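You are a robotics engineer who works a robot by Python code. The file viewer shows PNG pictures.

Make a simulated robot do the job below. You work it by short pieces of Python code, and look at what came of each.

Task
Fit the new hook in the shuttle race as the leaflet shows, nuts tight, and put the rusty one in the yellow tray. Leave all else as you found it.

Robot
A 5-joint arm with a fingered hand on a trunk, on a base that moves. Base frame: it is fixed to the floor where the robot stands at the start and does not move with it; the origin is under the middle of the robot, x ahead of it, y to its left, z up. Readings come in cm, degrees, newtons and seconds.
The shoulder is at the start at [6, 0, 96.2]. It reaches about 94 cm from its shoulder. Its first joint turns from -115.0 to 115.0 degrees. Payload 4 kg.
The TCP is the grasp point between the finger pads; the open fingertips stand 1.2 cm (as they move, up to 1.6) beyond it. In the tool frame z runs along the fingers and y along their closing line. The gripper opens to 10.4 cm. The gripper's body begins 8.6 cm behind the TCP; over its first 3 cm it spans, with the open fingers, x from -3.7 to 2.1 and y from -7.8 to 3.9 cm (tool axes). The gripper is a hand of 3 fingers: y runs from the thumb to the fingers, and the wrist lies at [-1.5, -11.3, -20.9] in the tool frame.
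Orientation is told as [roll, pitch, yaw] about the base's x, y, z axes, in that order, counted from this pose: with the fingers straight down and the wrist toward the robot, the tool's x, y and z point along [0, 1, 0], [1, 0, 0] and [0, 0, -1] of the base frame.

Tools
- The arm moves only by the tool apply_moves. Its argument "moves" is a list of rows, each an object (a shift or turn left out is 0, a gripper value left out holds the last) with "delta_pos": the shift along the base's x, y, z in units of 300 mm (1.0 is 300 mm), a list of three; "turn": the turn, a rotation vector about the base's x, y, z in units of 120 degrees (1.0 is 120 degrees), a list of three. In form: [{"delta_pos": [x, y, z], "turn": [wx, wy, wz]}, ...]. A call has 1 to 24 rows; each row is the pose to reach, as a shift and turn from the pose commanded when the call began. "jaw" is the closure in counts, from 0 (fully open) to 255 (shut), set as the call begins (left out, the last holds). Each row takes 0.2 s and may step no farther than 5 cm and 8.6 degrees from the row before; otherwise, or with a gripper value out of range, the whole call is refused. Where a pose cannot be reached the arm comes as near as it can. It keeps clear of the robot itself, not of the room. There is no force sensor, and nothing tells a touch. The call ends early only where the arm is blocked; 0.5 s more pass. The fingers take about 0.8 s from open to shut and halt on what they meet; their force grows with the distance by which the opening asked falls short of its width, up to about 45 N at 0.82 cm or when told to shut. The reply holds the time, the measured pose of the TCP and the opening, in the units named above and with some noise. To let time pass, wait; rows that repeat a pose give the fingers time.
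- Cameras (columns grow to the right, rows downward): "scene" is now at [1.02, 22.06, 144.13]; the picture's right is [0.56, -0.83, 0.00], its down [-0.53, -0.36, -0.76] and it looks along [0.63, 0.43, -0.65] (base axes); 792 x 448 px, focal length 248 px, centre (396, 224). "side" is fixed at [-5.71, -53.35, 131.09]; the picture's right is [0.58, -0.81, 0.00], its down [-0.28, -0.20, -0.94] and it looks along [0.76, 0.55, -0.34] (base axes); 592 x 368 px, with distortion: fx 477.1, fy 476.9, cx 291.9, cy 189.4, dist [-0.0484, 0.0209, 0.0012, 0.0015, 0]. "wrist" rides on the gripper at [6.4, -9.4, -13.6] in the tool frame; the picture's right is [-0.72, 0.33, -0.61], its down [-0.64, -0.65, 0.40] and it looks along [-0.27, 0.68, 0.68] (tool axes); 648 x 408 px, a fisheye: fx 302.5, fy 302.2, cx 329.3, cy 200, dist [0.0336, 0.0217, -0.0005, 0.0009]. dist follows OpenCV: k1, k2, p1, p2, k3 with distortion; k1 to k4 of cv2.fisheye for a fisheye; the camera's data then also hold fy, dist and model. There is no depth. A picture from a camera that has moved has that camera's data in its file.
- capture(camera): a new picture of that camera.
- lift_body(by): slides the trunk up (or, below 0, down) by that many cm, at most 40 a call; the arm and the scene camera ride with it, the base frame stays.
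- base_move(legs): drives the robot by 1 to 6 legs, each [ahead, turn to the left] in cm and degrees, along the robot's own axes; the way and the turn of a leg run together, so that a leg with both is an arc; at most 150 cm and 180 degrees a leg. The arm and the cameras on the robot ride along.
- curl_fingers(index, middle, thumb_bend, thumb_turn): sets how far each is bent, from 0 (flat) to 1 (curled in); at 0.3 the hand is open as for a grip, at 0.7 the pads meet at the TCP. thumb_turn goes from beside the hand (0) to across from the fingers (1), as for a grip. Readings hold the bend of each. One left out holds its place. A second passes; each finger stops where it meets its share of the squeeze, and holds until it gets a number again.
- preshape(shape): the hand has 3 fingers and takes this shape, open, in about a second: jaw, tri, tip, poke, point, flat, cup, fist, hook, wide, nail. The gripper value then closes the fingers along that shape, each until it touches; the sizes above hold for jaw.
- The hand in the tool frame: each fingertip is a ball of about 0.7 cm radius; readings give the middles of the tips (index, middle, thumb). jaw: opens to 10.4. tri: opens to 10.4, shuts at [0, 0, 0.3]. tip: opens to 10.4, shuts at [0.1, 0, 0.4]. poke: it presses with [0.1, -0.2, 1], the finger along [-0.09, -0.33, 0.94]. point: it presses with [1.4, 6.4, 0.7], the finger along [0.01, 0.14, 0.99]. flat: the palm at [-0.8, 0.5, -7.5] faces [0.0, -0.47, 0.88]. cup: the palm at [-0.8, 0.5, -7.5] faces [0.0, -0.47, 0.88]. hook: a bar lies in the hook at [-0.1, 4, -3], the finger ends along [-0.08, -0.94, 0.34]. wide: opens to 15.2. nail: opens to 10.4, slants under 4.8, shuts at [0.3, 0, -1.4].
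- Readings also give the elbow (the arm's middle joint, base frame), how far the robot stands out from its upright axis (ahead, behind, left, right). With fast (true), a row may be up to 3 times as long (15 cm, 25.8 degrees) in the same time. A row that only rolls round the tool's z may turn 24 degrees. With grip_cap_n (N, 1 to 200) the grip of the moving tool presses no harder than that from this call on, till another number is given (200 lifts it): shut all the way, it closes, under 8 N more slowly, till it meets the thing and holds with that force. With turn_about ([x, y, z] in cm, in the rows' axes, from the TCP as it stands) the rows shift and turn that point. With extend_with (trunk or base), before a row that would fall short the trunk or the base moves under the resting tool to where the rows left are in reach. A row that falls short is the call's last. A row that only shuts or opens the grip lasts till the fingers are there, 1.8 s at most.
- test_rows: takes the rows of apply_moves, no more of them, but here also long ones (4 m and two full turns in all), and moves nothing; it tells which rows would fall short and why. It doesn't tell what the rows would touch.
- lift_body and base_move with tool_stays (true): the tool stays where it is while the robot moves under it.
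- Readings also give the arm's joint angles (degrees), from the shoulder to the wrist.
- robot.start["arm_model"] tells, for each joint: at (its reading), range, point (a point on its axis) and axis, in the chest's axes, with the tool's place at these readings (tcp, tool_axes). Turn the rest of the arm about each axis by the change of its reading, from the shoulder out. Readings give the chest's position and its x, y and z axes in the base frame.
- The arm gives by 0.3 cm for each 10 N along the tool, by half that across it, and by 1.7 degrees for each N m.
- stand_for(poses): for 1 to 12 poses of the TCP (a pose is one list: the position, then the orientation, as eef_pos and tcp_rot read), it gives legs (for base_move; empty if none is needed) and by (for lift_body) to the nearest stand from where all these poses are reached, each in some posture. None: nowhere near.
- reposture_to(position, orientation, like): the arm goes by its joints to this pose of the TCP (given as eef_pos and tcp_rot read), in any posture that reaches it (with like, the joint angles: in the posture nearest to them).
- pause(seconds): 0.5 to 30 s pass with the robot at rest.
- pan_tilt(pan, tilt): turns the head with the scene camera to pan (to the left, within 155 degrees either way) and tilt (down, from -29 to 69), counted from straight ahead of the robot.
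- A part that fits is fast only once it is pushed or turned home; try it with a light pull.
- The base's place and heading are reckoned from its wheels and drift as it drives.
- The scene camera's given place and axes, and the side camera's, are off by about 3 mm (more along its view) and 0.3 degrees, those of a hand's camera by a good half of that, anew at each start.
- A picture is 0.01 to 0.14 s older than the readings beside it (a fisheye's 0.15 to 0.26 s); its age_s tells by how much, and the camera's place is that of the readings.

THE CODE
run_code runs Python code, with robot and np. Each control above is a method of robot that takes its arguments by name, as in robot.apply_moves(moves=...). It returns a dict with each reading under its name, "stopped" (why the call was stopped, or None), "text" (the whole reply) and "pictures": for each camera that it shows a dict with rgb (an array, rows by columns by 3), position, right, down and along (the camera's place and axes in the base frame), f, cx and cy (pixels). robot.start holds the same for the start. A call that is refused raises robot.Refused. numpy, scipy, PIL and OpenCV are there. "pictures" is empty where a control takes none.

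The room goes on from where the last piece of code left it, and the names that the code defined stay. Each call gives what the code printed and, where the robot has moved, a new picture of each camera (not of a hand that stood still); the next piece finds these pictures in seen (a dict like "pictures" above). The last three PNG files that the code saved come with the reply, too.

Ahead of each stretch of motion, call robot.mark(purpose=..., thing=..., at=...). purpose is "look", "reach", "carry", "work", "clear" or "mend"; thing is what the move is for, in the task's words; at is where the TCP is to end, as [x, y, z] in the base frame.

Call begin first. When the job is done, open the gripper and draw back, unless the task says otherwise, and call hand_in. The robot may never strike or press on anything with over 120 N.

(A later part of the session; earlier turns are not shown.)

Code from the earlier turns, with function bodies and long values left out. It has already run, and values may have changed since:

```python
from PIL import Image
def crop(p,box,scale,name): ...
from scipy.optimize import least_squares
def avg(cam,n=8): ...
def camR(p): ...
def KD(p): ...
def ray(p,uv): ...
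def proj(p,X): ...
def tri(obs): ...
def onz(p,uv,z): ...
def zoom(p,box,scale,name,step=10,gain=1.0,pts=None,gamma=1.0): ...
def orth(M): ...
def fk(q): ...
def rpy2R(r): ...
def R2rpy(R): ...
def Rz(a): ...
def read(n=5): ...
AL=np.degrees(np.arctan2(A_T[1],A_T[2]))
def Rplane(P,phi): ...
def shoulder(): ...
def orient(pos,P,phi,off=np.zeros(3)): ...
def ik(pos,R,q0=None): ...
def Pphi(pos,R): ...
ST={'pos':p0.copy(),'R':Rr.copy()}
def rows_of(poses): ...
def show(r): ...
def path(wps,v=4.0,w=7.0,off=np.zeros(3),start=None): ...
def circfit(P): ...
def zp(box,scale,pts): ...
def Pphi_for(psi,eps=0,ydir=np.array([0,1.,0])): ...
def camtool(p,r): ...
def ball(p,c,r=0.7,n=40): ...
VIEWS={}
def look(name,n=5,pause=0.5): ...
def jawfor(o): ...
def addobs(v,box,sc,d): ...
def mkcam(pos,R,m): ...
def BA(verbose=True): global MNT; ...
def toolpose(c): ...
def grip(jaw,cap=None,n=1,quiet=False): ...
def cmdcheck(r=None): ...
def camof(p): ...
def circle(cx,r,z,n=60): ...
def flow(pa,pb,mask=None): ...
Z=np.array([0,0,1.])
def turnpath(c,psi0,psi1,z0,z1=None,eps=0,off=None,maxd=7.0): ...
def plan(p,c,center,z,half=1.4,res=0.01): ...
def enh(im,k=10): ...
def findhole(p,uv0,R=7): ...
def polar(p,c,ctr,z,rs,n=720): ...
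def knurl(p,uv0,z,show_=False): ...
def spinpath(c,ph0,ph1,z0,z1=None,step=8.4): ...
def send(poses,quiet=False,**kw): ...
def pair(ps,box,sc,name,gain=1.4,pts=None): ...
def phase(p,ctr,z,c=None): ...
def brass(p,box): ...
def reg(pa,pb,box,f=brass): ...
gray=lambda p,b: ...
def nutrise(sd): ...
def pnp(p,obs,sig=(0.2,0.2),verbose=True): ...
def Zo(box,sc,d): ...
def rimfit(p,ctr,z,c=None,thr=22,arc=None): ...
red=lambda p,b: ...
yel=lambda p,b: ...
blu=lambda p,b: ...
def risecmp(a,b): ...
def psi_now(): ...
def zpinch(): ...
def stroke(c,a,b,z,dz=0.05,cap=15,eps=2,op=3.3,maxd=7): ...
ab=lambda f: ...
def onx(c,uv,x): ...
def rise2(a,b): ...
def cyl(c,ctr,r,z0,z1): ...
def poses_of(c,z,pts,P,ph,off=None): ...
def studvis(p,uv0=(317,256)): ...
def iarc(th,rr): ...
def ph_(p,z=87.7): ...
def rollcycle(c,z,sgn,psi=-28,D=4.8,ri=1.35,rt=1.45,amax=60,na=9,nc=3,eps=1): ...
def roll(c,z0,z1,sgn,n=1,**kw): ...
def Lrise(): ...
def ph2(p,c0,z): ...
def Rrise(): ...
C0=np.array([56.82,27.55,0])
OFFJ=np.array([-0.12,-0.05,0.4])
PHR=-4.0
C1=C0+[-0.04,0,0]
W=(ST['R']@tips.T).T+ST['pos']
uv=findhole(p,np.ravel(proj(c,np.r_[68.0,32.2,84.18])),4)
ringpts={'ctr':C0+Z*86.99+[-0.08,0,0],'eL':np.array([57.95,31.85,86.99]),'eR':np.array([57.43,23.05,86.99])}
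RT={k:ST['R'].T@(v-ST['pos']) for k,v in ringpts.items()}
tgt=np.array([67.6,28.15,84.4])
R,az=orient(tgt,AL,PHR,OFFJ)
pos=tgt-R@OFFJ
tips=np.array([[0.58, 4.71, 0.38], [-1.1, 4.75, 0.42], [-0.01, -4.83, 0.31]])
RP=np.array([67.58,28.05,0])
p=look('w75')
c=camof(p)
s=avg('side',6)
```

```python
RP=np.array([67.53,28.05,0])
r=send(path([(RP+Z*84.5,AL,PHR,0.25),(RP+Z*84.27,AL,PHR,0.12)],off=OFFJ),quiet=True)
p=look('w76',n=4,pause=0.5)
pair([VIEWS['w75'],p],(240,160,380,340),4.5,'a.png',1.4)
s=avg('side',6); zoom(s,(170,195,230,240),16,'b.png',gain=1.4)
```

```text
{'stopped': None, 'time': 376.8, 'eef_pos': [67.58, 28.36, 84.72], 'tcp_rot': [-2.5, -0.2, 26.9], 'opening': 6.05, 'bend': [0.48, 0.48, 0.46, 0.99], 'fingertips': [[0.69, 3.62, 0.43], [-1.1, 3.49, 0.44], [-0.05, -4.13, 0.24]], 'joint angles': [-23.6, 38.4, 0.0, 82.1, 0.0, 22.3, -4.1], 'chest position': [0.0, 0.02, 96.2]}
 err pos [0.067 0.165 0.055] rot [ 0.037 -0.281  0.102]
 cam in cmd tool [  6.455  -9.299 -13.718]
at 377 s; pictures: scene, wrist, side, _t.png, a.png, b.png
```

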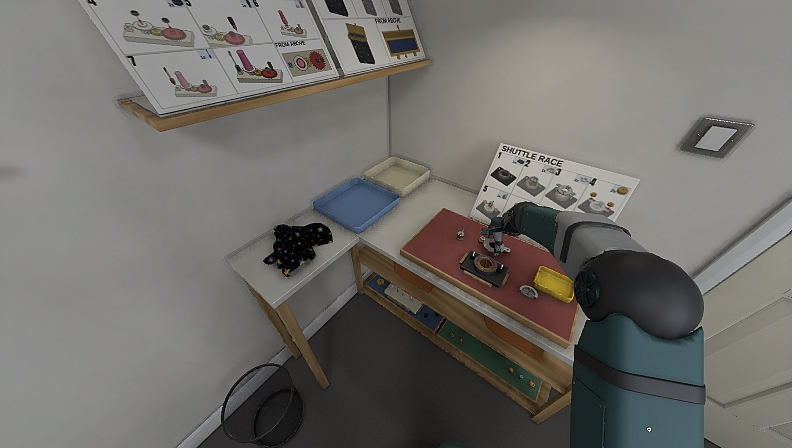

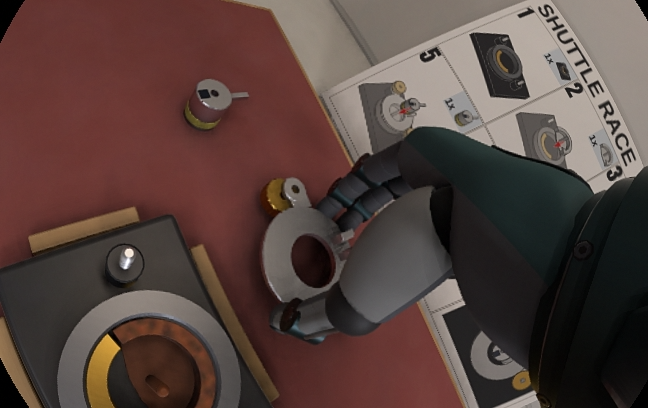

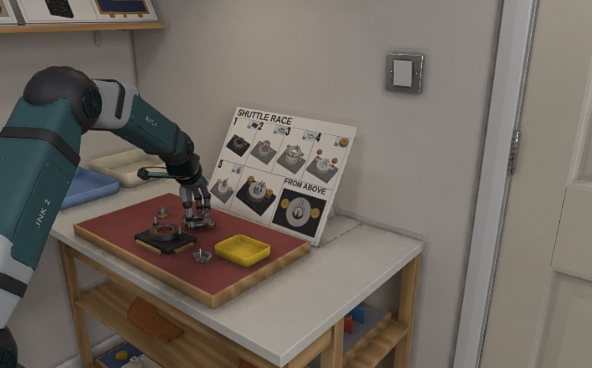

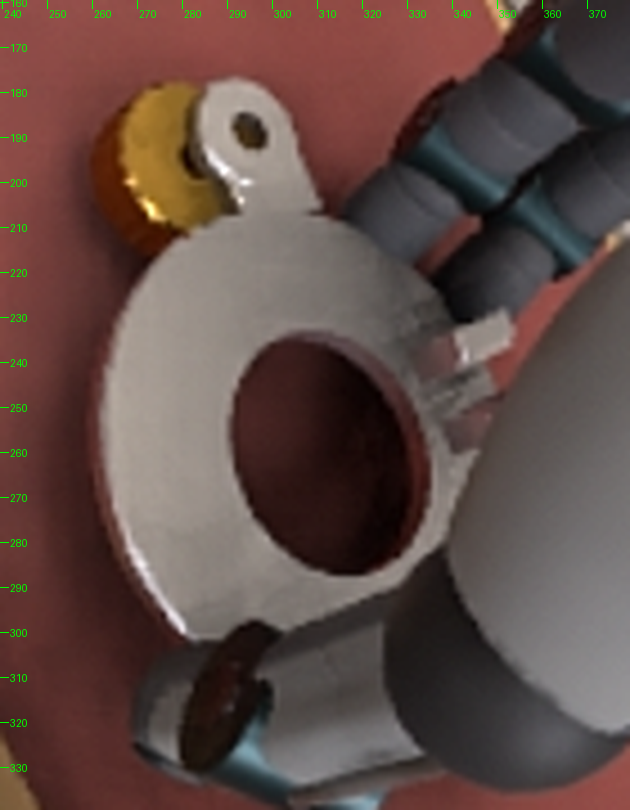

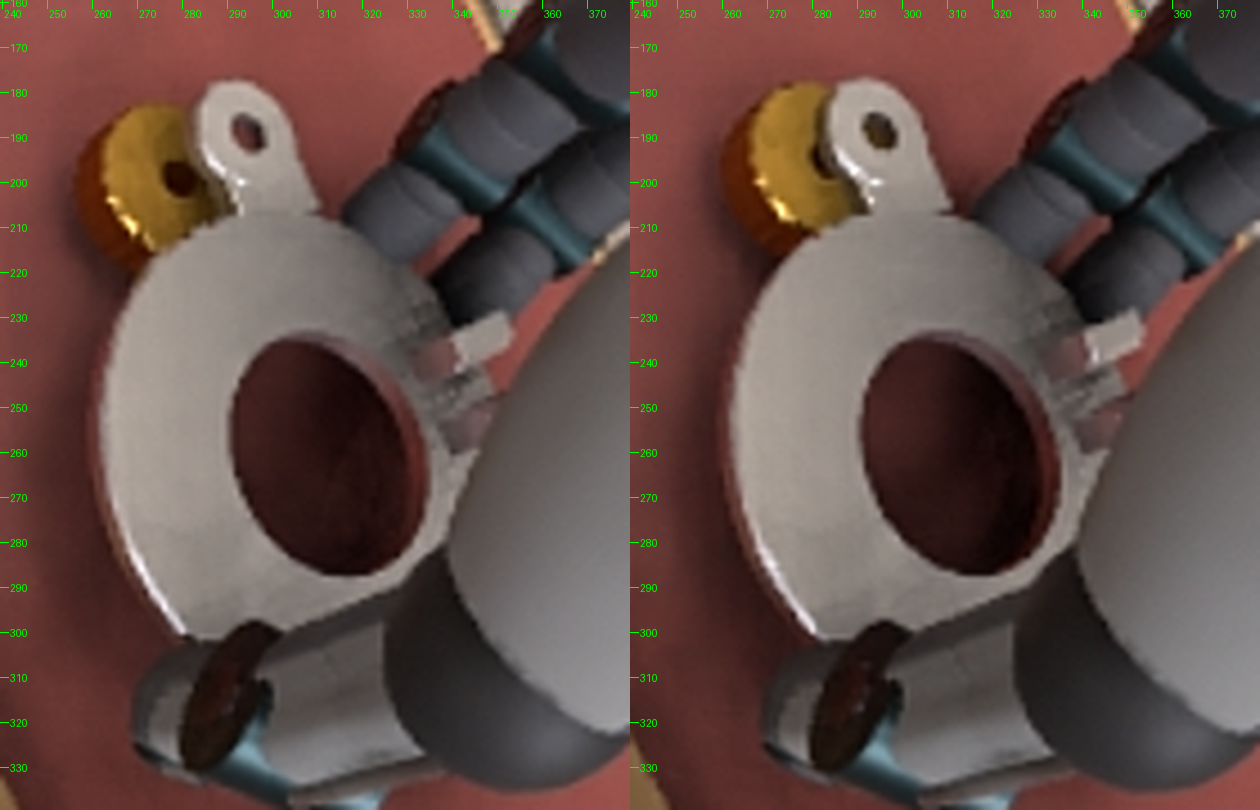

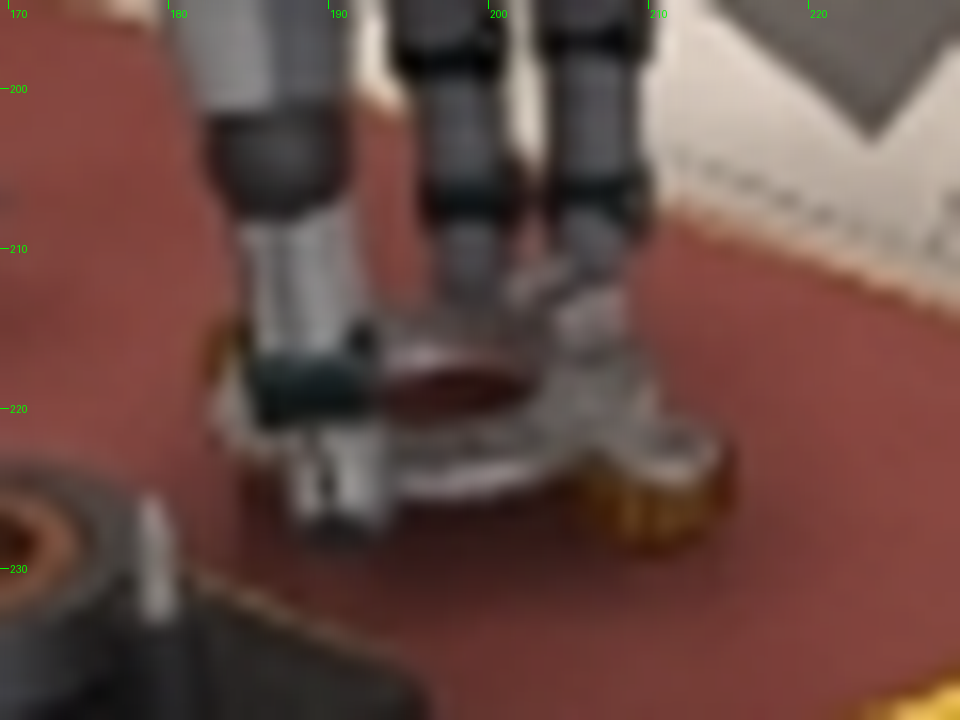

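```python
robot.mark(purpose='clear',thing='cover ring',at=[66.0,28.0,90.0])
r=grip(jawfor(7.3),quiet=True)
p=look('w77',n=4,pause=0.5)
pair([VIEWS['w76'],p],(240,160,380,340),4.5,'a.png',1.4)
s=avg('side',6); zoom(s,(170,195,230,240),16,'b.png',gain=1.4)
```

```text
{'stopped': None, 'time': 378.4, 'eef_pos': [67.68, 28.24, 84.57], 'tcp_rot': [-2.5, -0.1, 26.9], 'opening': 7.43, 'bend': [0.41, 0.41, 0.42, 0.99], 'fingertips': [[0.54, 4.41, 0.46], [-1.15, 4.39, 0.44], [-0.03, -4.53, 0.3]], 'joint angles': [-23.6, 38.5, 0.0, 82.1, 0.0, 22.2, -4.1], 'chest position': [0.0, 0.02, 96.2]}
 err pos [ 0.167  0.045 -0.095] rot [-0.008 -0.191  0.102]
 cam in cmd tool [  6.467  -9.218 -13.538]
at 378 s; pictures: scene, wrist, side, _t.png, a.png, b.png
```

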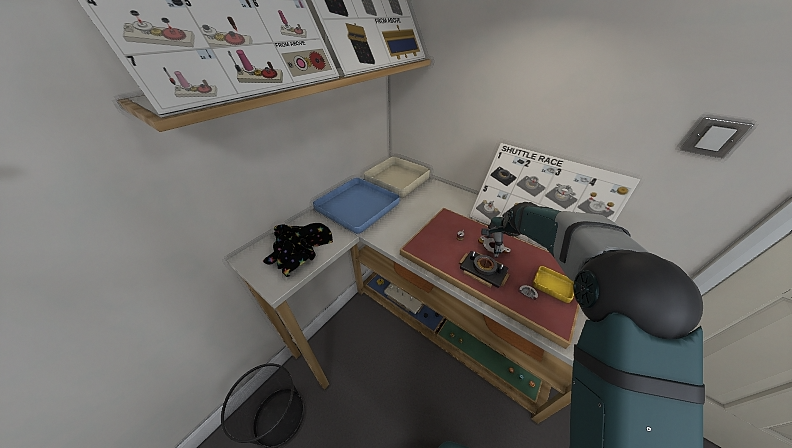

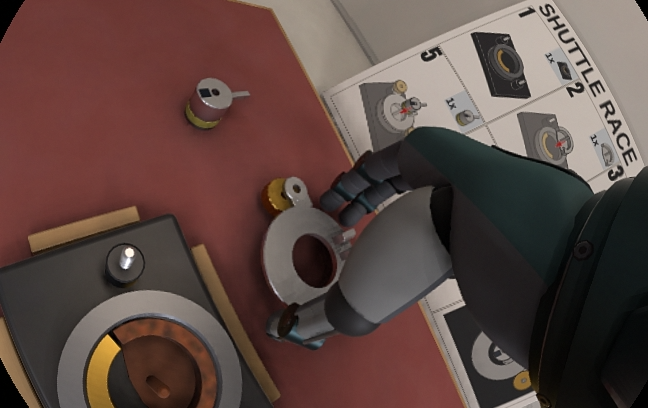

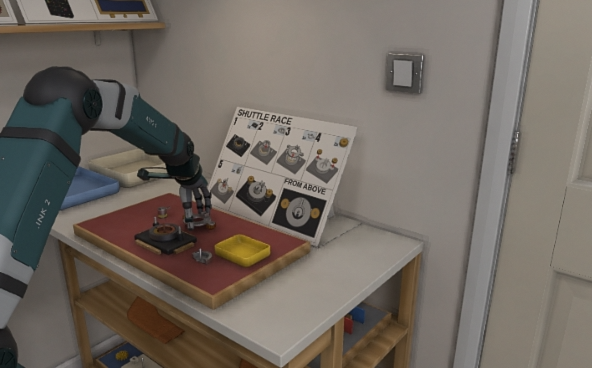

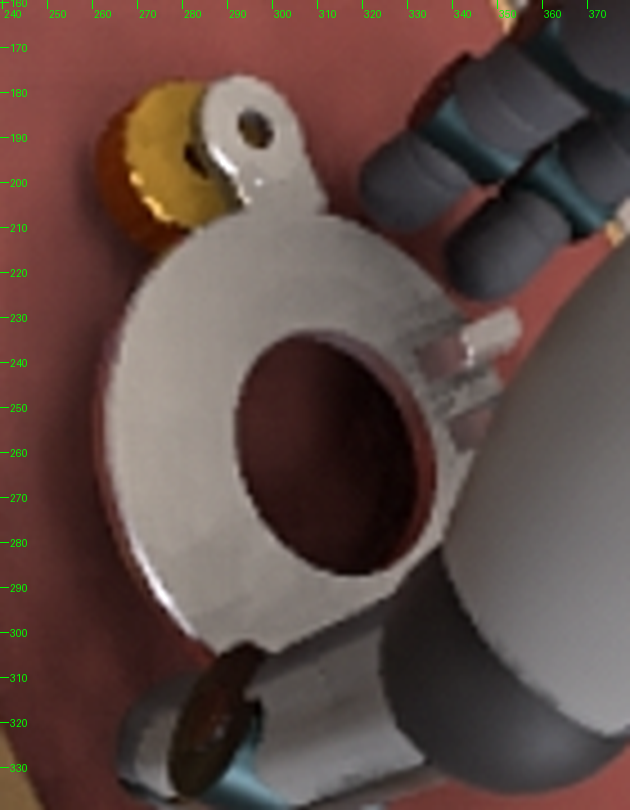

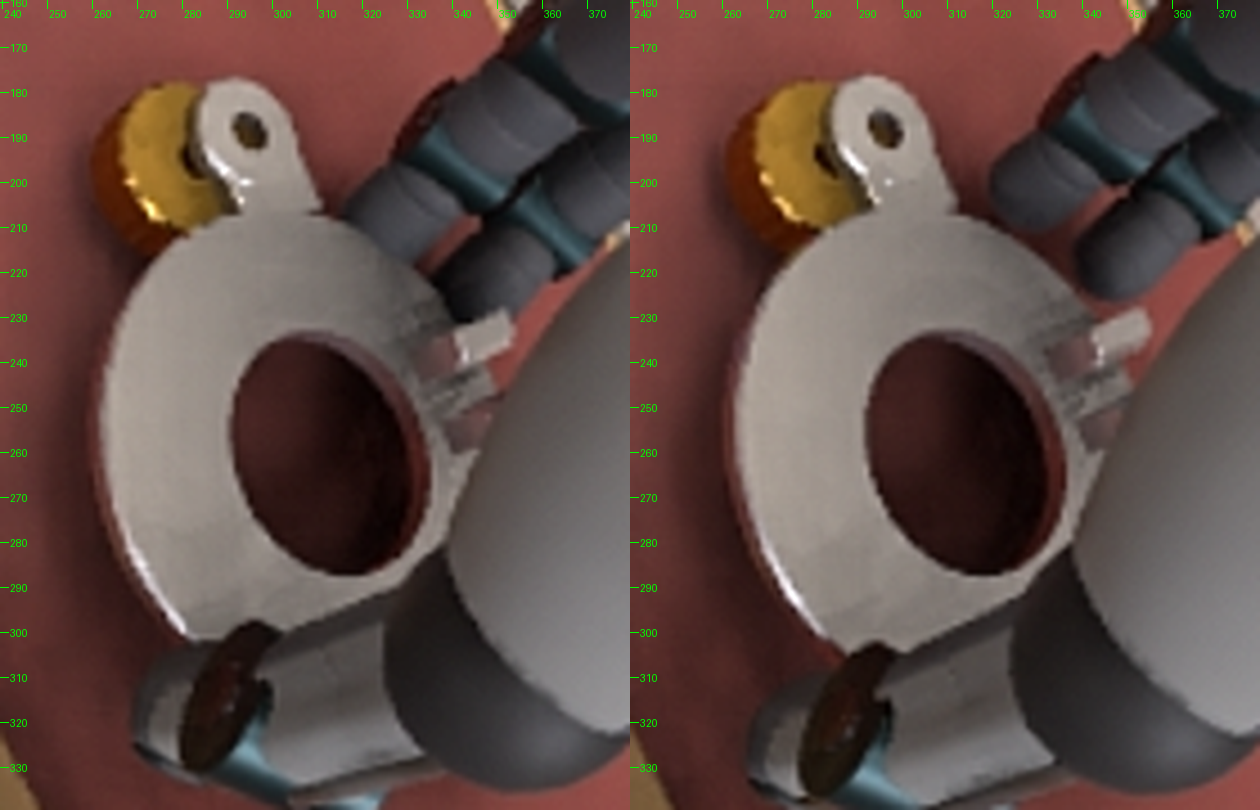

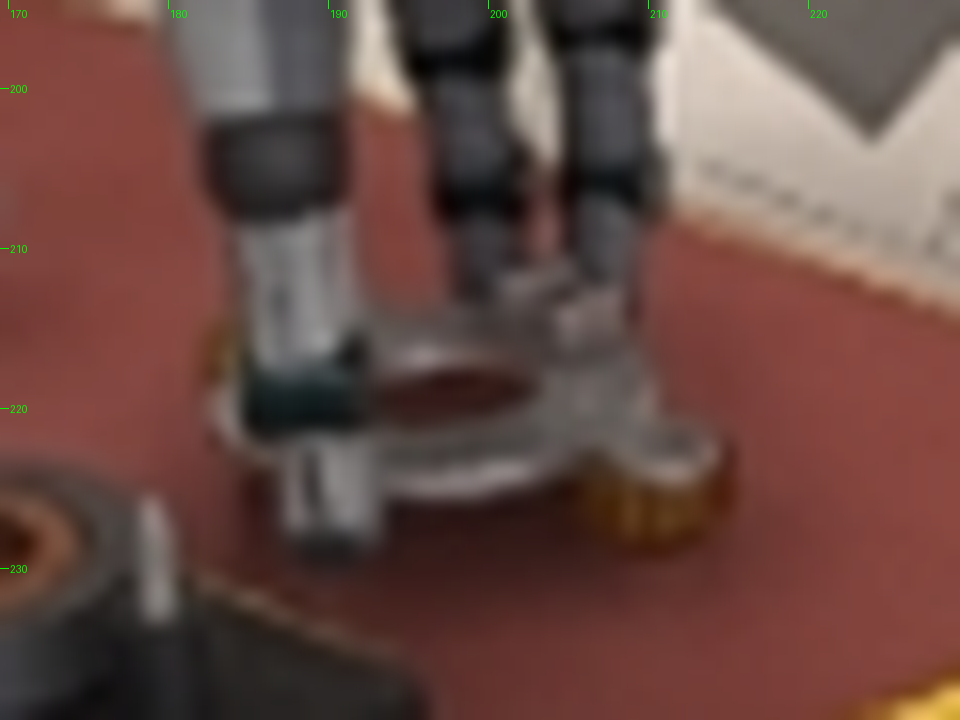

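```python
send(path([(RP+Z*86.5,AL,PHR,1.2),(RP+[-0.8,-0.3,88.8],AL,-2,2.5),(np.array([64.0,26.8,90.0]),AL,0,3)],off=OFFJ),quiet=True)
robot.mark(purpose='reach',thing='rusty hook',at=[56.8,27.6,87.2])
ST['r']=robot.preshape(shape='tip')
p=look('w78',n=6,pause=0); c=camof(p)
print(VIEWS['w6']['r']['fingertips'],VIEWS['w56']['r']['fingertips'],VIEWS['w58']['r']['fingertips'])
im=plan(p,c,C0[:2],85.93,half=4.0,res=0.008); Image.fromarray(np.clip(im*1.5,0,255).astype(np.uint8)).save('a.png')
zoom(p,(100,200,330,408),5,'b.png',gain=1.5)
```

```text
{'stopped': None, 'time': 380.8, 'eef_pos': [64.06, 26.92, 90.53], 'tcp_rot': [0.0, -0.1, 23.6], 'opening': 9.21, 'bend': [0.32, 0.9, 0.34, 0.98], 'fingertips': [[-0.06, 5.86, 0.07], [-0.89, -0.37, -4.22], [-0.03, -5.89, 0.25]], 'joint angles': [-23.6, 28.5, 0.0, 88.8, 0.0, 25.7, 0.1], 'chest position': [0.0, 0.01, 96.2]}
 err pos [ 0.062 -0.01   0.13 ] rot [ 0.04  -0.092 -0.003]
 cam in cmd tool [  6.36   -9.212 -13.65 ]
[[0.31, 0.22, 0.41], [-0.74, -0.42, -5.14], [-0.04, -0.74, 0.32]] [[0.32, 0.82, 0.18], [-0.98, -0.28, -5.8], [0.58, -1.13, 0.18]] [[0.08, 1.46, 0.42], [-0.78, -0.45, -5.67], [-0.07, -1.57, 0.26]]
at 381 s; pictures: scene, wrist, side, a.png, b.png
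```

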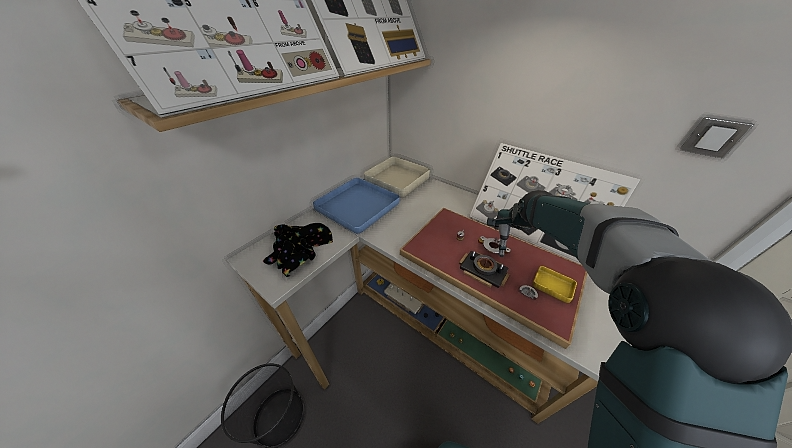

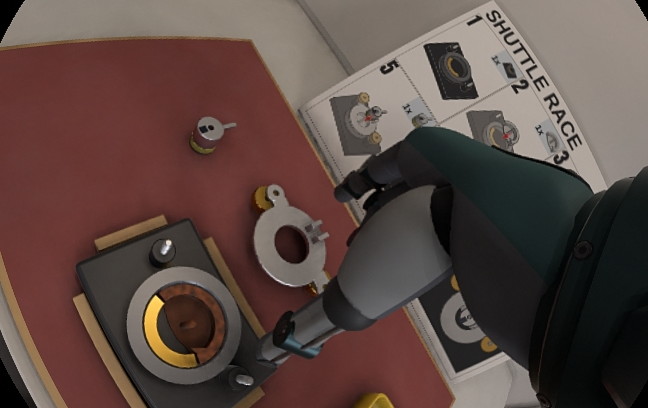

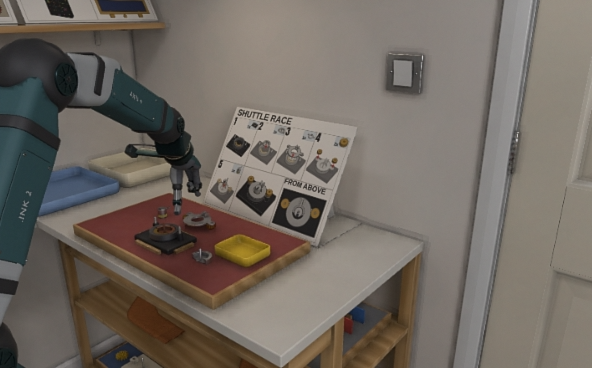

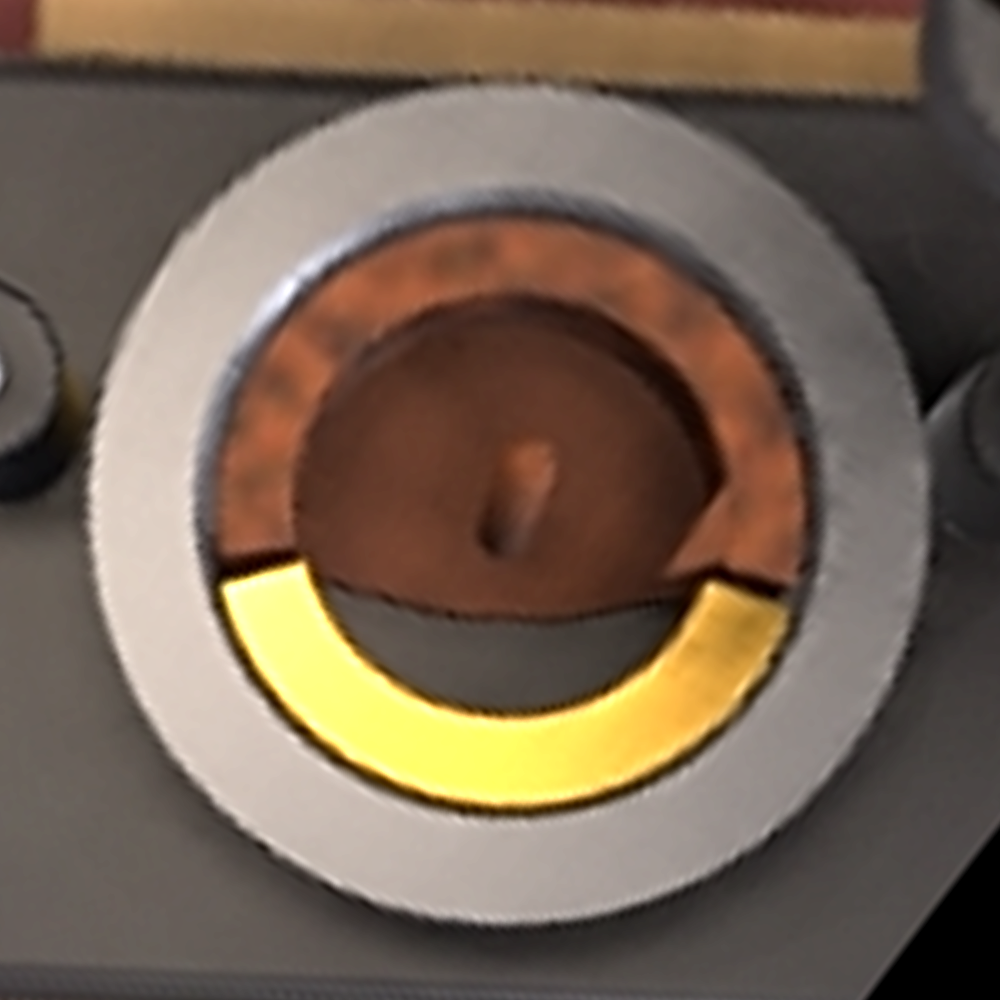

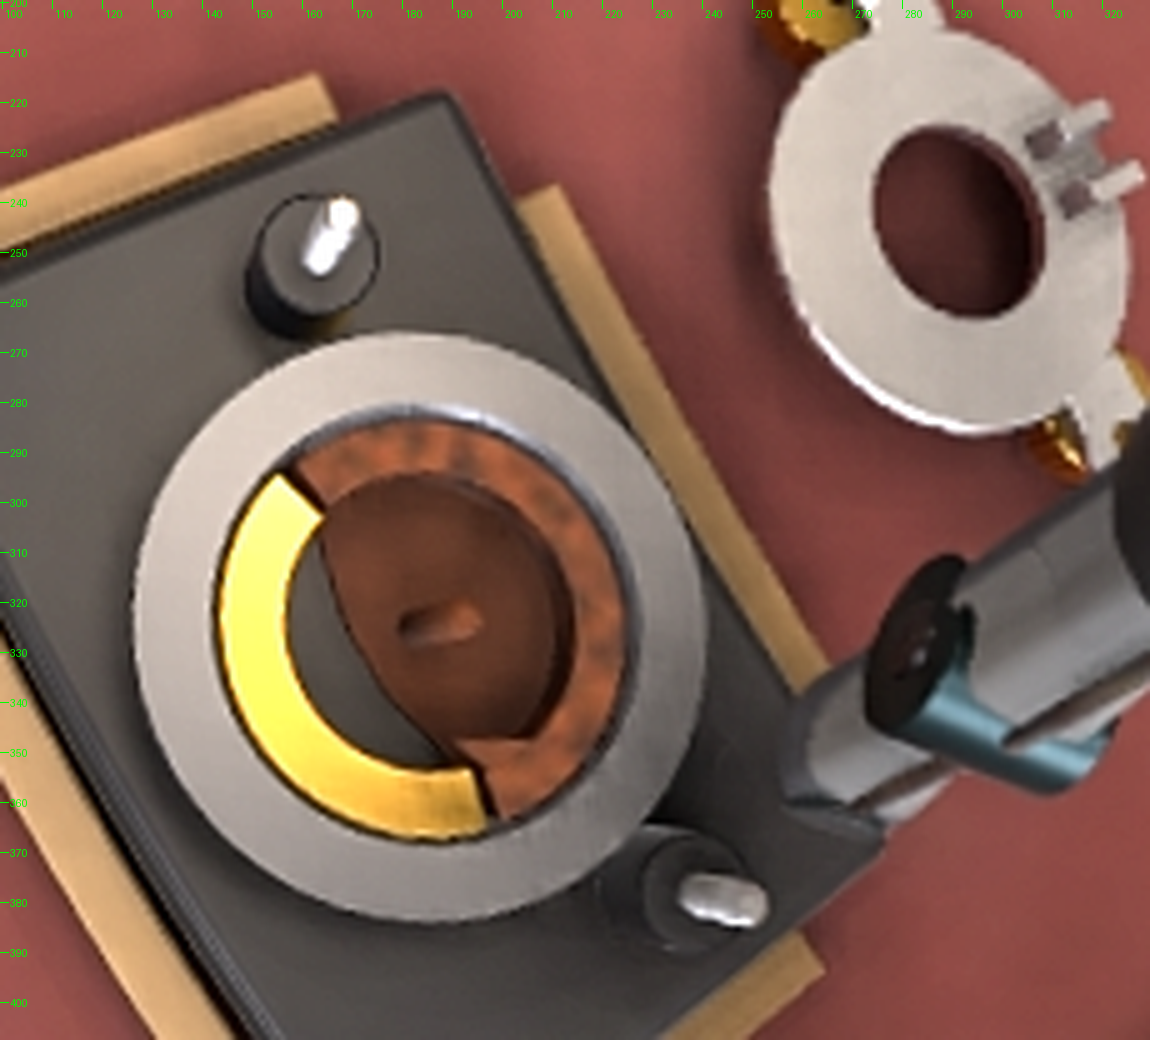

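```python
OFFP=np.array([0.08,-0.1,0.35])
CP=np.array([56.80,27.54,0])
send(path([(np.array([61.0,27.1,90.2]),AL,0,1.6),(CP+[1.0,0,89.9],AL,0,1.6),(CP+Z*88.9,AL,0,1.5),(CP+Z*87.0,AL,0,1.0)],off=OFFP),jaw=jawfor(1.7),quiet=True)
p=look('w79'); c=camof(p)
tips=np.array(p['r']['fingertips']); W=(ST['R']@tips.T).T+ST['pos']; print(W)
zoom(p,(240,190,380,330),7,'a.png',gain=1.8,pts=np.r_[proj(c,circle(CP[:2],3.37,85.95,48)),proj(c,W),proj(c,np.array([CP+Z*z for z in (85.2,86,87,87.6)]))])
s=avg('side',6); zoom(s,(135,195,195,250),16,'b.png',gain=1.4)
```

```text
{'stopped': None, 'time': 383.5, 'eef_pos': [57.05, 27.56, 87.23], 'tcp_rot': [0.1, -0.1, 26.6], 'opening': 1.73, 'bend': [0.64, 0.93, 0.63, 1.0], 'fingertips': [[0.09, 1.51, 0.41], [-0.94, -0.38, -4.73], [-0.05, -1.8, 0.22]], 'joint angles': [-26.9, 21.7, 0.0, 105.1, 0.0, 16.1, 0.2], 'chest position': [0.01, 0.02, 96.2]}
 err pos [ 0.125  0.046 -0.12 ] rot [ 0.134 -0.044 -0.332]
 cam in cmd tool [  6.399  -9.116 -13.49 ]
[[58.231 28.278 86.94 ]
 [57.012 26.504 92.08 ]
 [55.343 26.654 87.13 ]]
at 383 s; pictures: scene, wrist, side, a.png, b.png
```

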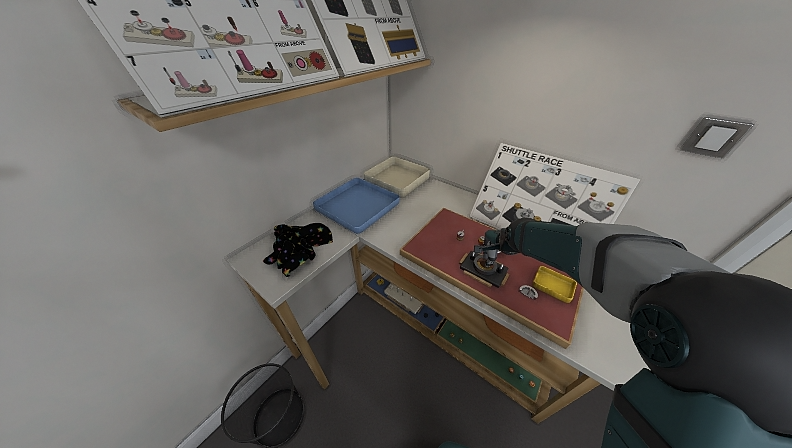

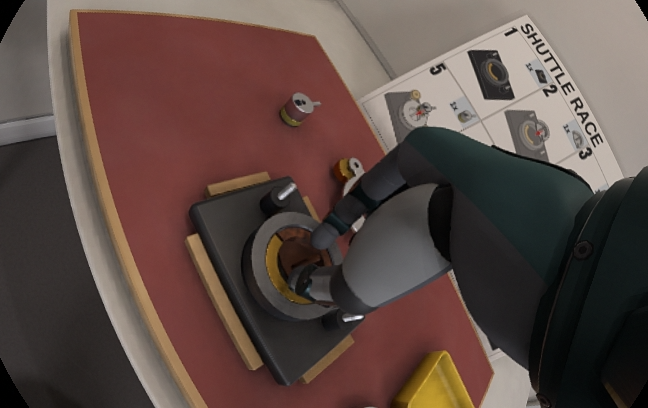

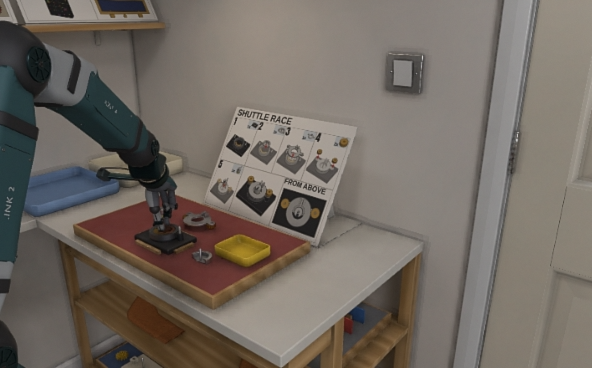

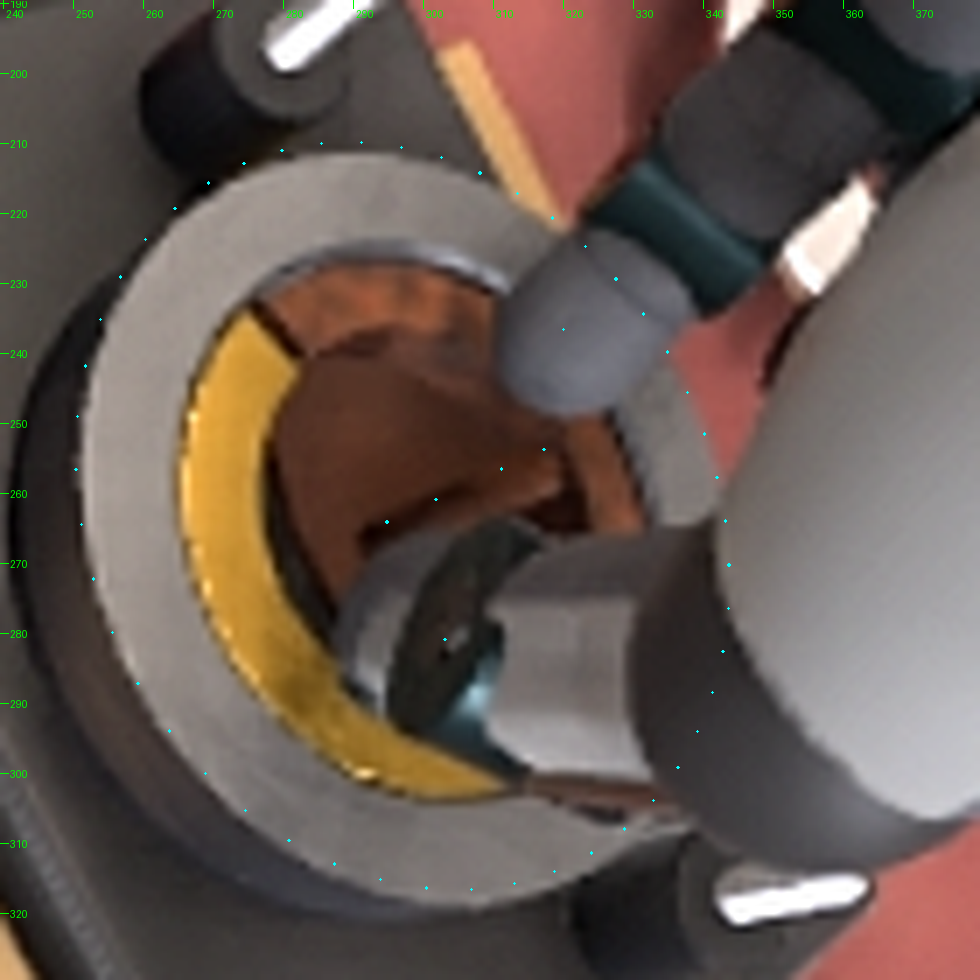

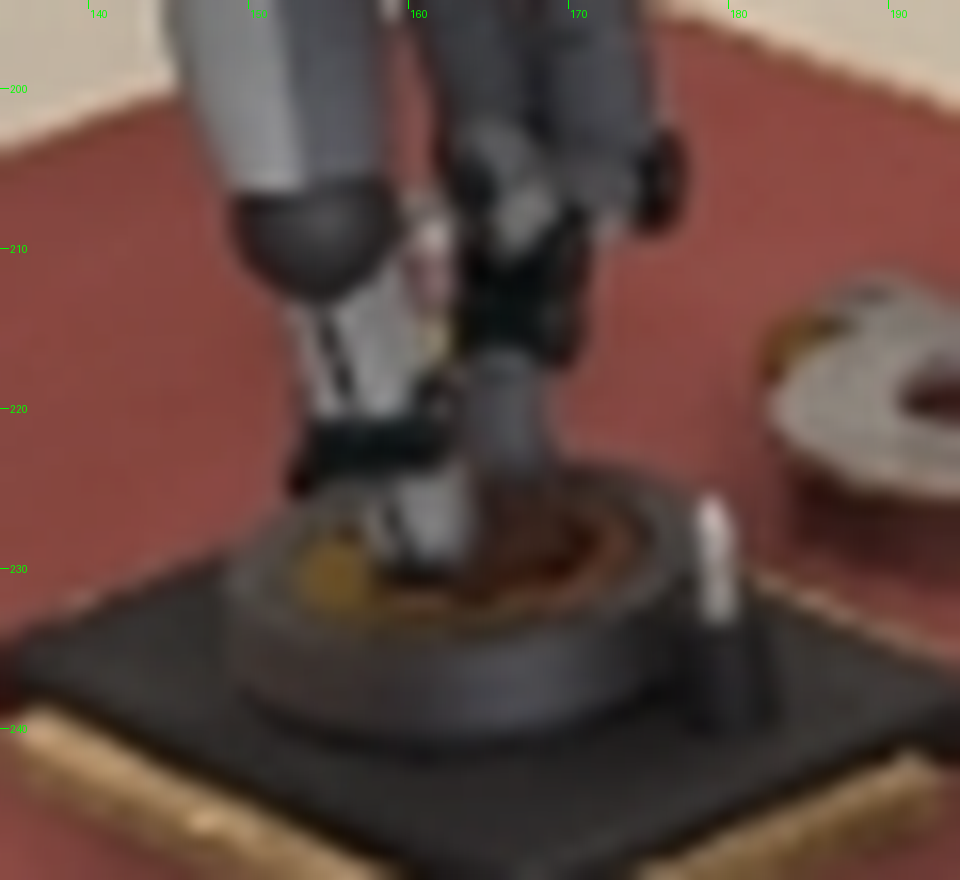

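```python
from scipy.ndimage import map_coordinates, gaussian_filter
def edgepts(p,c,ctr,r,z,angs,sgn,w=0.3,ch=None):
    "edge points along radial rays in the plane z; sgn +1: brighter inside"
    g=p['rgb'].astype(float); g=g.mean(2) if ch is None else g@np.array(ch); g=gaussian_filter(g,0.5); out=[]
    rr=np.linspace(r-w,r+w,61)
    for a in np.radians(angs):
        X=np.c_[ctr[0]+rr*np.cos(a),ctr[1]+rr*np.sin(a),np.full(len(rr),z)]; uv=proj(c,X)
        v=map_coordinates(g,[uv[:,1],uv[:,0]],order=3); d=-sgn*np.gradient(v); i=np.argmax(d[3:-3])+3
        out.append(np.r_[uv[i],d[i]])
    return np.array(out)
def fitc(c,uv,x0,r=None,z=None):
    def f(x):
        zz=x[2] if z is None else z; rr=x[3] if r is None else r
        Q=np.array([onz(c,u,zz) for u in uv]); return np.linalg.norm(Q[:,:2]-x[:2],axis=1)-rr
    s=least_squares(f,x0,loss='soft_l1',f_scale=0.02); return s.x,np.std(s.fun)
p=VIEWS['w78']; c=camof(p)
e=edgepts(p,c,[56.79,27.47],3.36,85.95,np.arange(0,360,8),1,ch=[0,0.3,0.7]); print(fitc(c,e[:,:2],[56.8,27.5,85.95,3.36],z=85.95))
p=VIEWS['w79']; c=camof(p)
e=edgepts(p,c,[56.72,27.42],3.36,85.95,np.r_[np.arange(40,240,6),np.arange(-20,5,6)],1,ch=[0,0.3,0.7]); print(fitc(c,e[:,:2],[56.8,27.5,85.95,3.36],z=85.95),fitc(c,e[:,:2],[56.8,27.5,85.95,3.36],z=86.07))
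print('pin top',onz(c,(317,256.3),87.6),onz(c,(317,256.3),87.72))
zoom(p,(240,190,380,330),7,'a.png',gain=1.8,pts=e[:,:2])
```

```text
(array([56.785, 27.473, 85.95 ,  3.358]), np.float64(0.04216924883293691))
(array([56.792, 27.412, 85.95 ,  3.389]), np.float64(0.03475905358277396)) (array([56.702, 27.423, 85.95 ,  3.361]), np.float64(0.03447761308181787))
pin top [56.692 27.423 87.6  ] [56.592 27.435 87.72 ]
at 383 s; pictures: a.png
```

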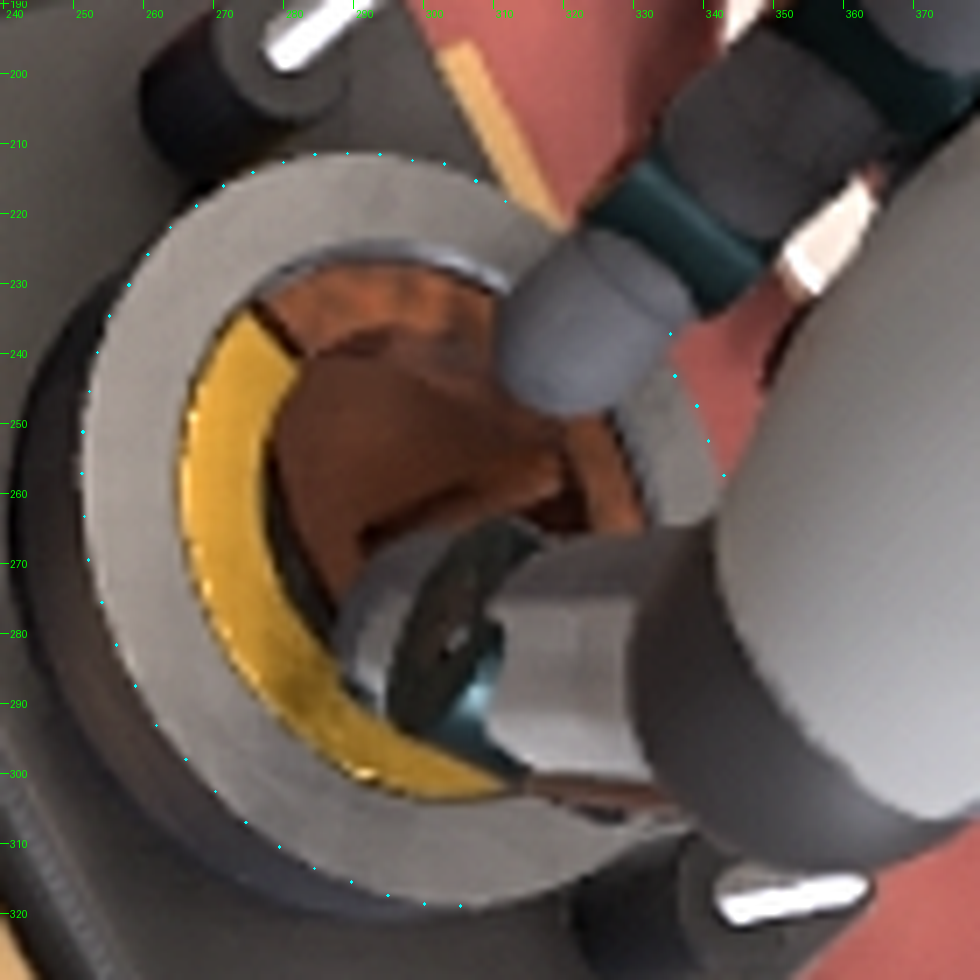

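```python
r=grip(255,10,quiet=True); print(r['opening'],r['fingertips'],np.array(r['eef_pos'])-ST['pos'])
if r['opening']>0.1:
    robot.mark(purpose='carry',thing='rusty hook',at=[62.5,8.8,85.8])
    send(path([(CP+Z*88.4,AL,0,0.4)],off=OFFP),quiet=True)
p=look('w80'); c=camof(p)
pair([VIEWS['w79'],p],(240,190,380,330),5,'a.png',1.8)
s=avg('side',6); zoom(s,(135,195,195,250),16,'b.png',gain=1.4)
```

```text
0.19 [[0.04, 0.55, 0.41], [-0.93, -0.3, -5.07], [0.0, -0.86, 0.33]] [ 0.105  0.046 -0.1  ]
{'stopped': None, 'time': 386.7, 'eef_pos': [57.13, 27.68, 88.69], 'tcp_rot': [0.1, -0.1, 26.6], 'opening': 0.04, 'bend': [0.7, 1.0, 0.7, 1.0], 'fingertips': [[0.12, 0.64, 0.39], [-0.81, -0.31, -5.67], [0.0, -0.86, 0.33]], 'joint angles': [-26.9, 20.5, 0.0, 104.2, 0.0, 18.2, 0.2], 'chest position': [0.0, 0.01, 96.2]}
 err pos [ 0.205  0.166 -0.06 ] rot [ 0.134 -0.044 -0.332]
 cam in cmd tool [  6.44   -9.196 -13.4  ]
at 387 s; pictures: scene, wrist, side, _t.png, a.png, b.png
```

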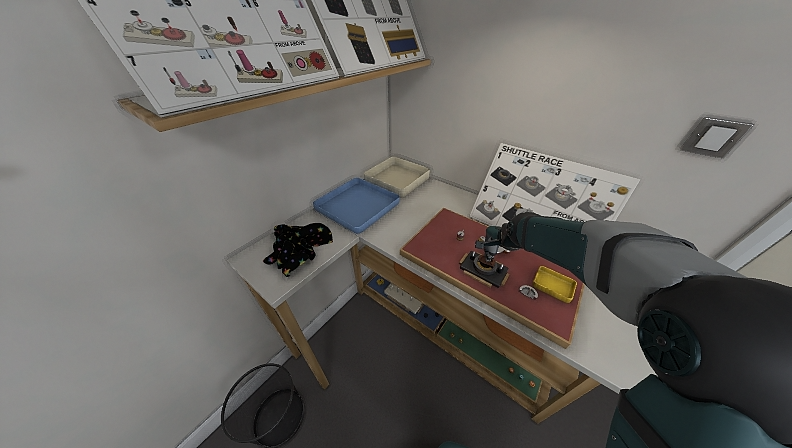

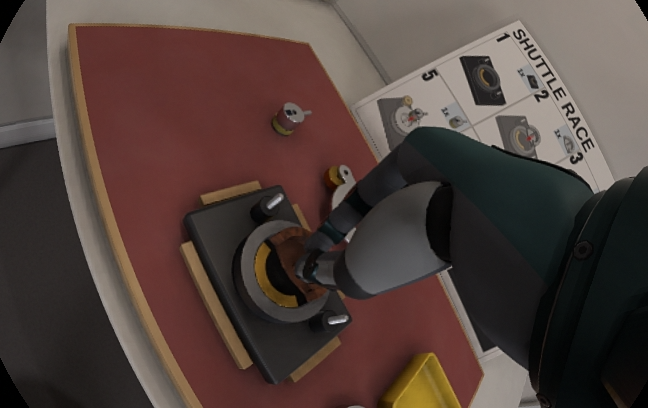

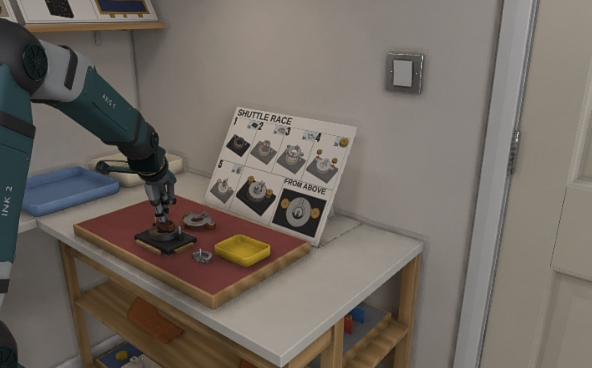

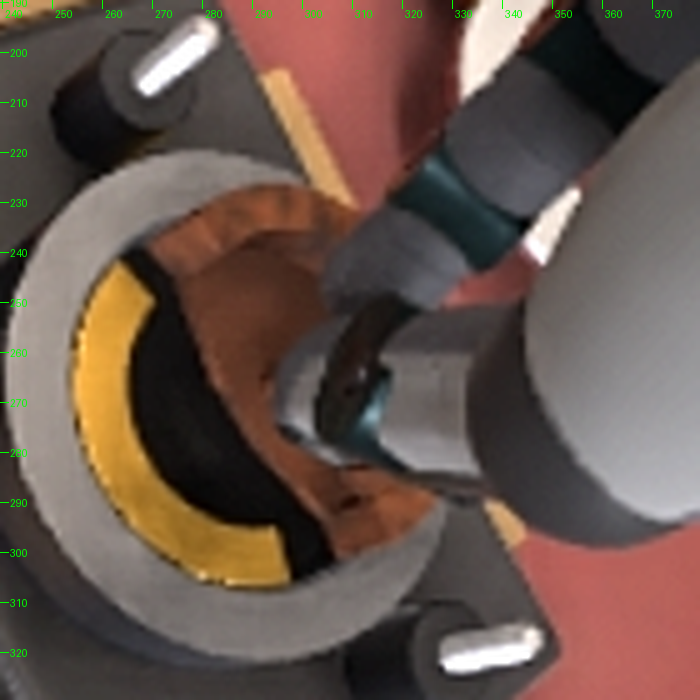

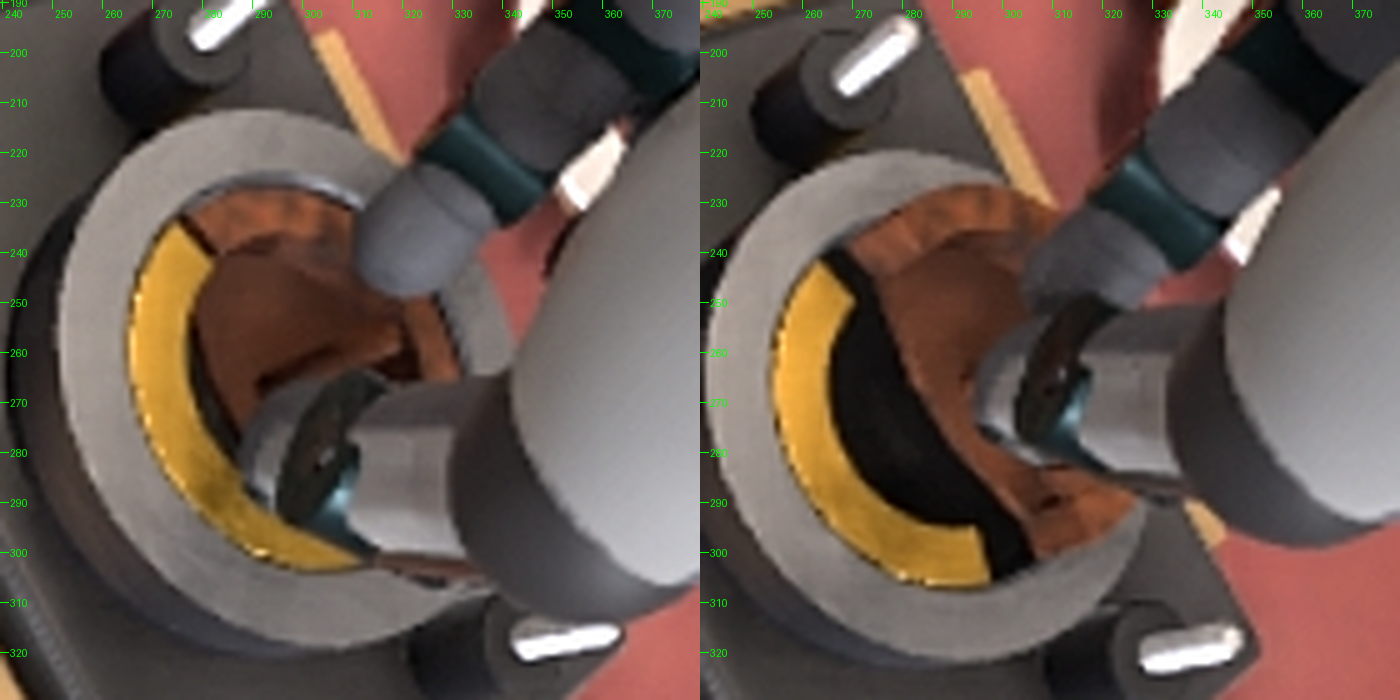

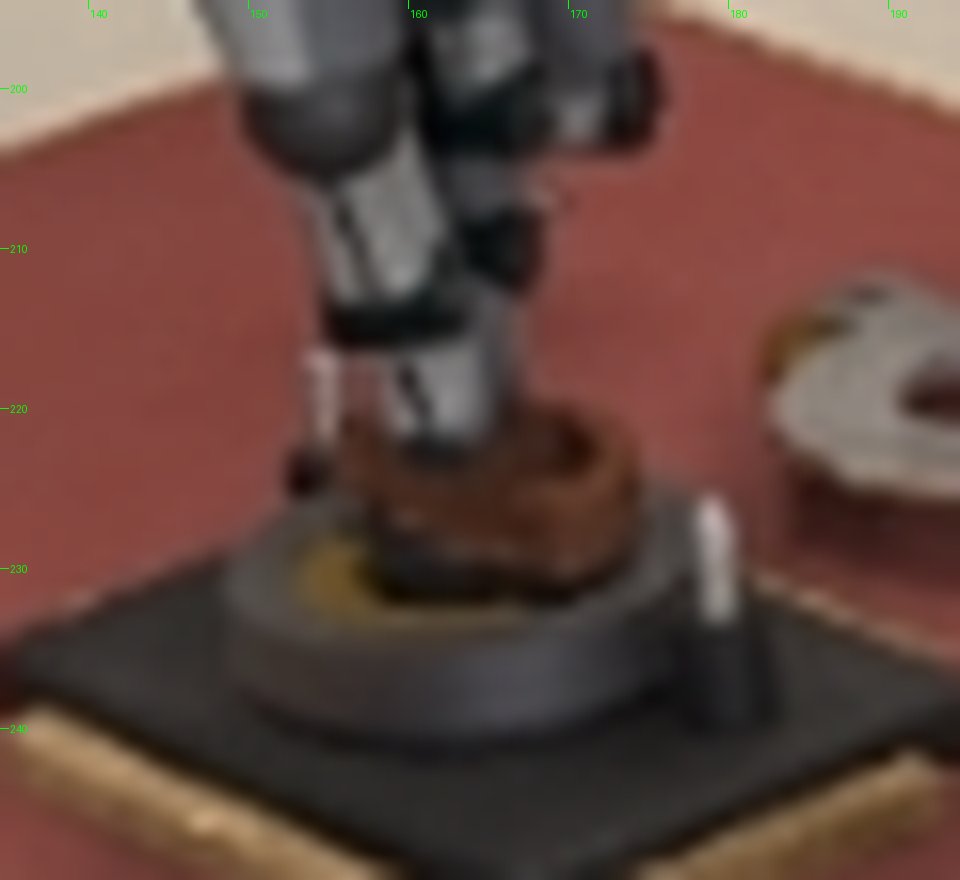

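```python
TP=np.array([62.1,9.0,0])
send(path([(CP+[0,-0.2,90.0],AL,0,1.0),(CP+[0.6,-2.2,90.6],AL,0,2.0),(np.array([59.8,17.5,90.5]),AL,0,3.0),(TP+[-0.6,2.2,89.6],AL,0,3.2),(TP+Z*88.2,AL,0,2.0),(TP+Z*87.2,AL,0,1.2)],off=OFFP),quiet=True)
p=look('w81',n=8); c=camof(p)
zoom(p,(130,140,420,408),4,'a.png',gain=1.3,pts=proj(c,circle(TP[:2],2.4,83.15,24)))
s=avg('side',6); zoom(s,(185,200,285,275),11,'b.png',gain=1.4)
```

```text
{'stopped': None, 'time': 390.3, 'eef_pos': [62.42, 8.9, 87.44], 'tcp_rot': [-0.1, -0.1, 7.6], 'opening': 0.18, 'bend': [0.7, 1.0, 0.69, 1.0], 'fingertips': [[0.12, 0.64, 0.39], [-0.81, -0.31, -5.67], [0.14, -0.88, 0.34]], 'joint angles': [-7.6, 20.2, 0.0, 106.9, 0.0, 15.8, -0.1], 'chest position': [0.01, 0.01, 96.2]}
 err pos [ 0.21  -0.034 -0.11 ] rot [-0.086 -0.112 -0.011]
 cam in cmd tool [  6.377  -9.095 -13.43 ]
at 390 s; pictures: scene, wrist, side, a.png, b.png
```

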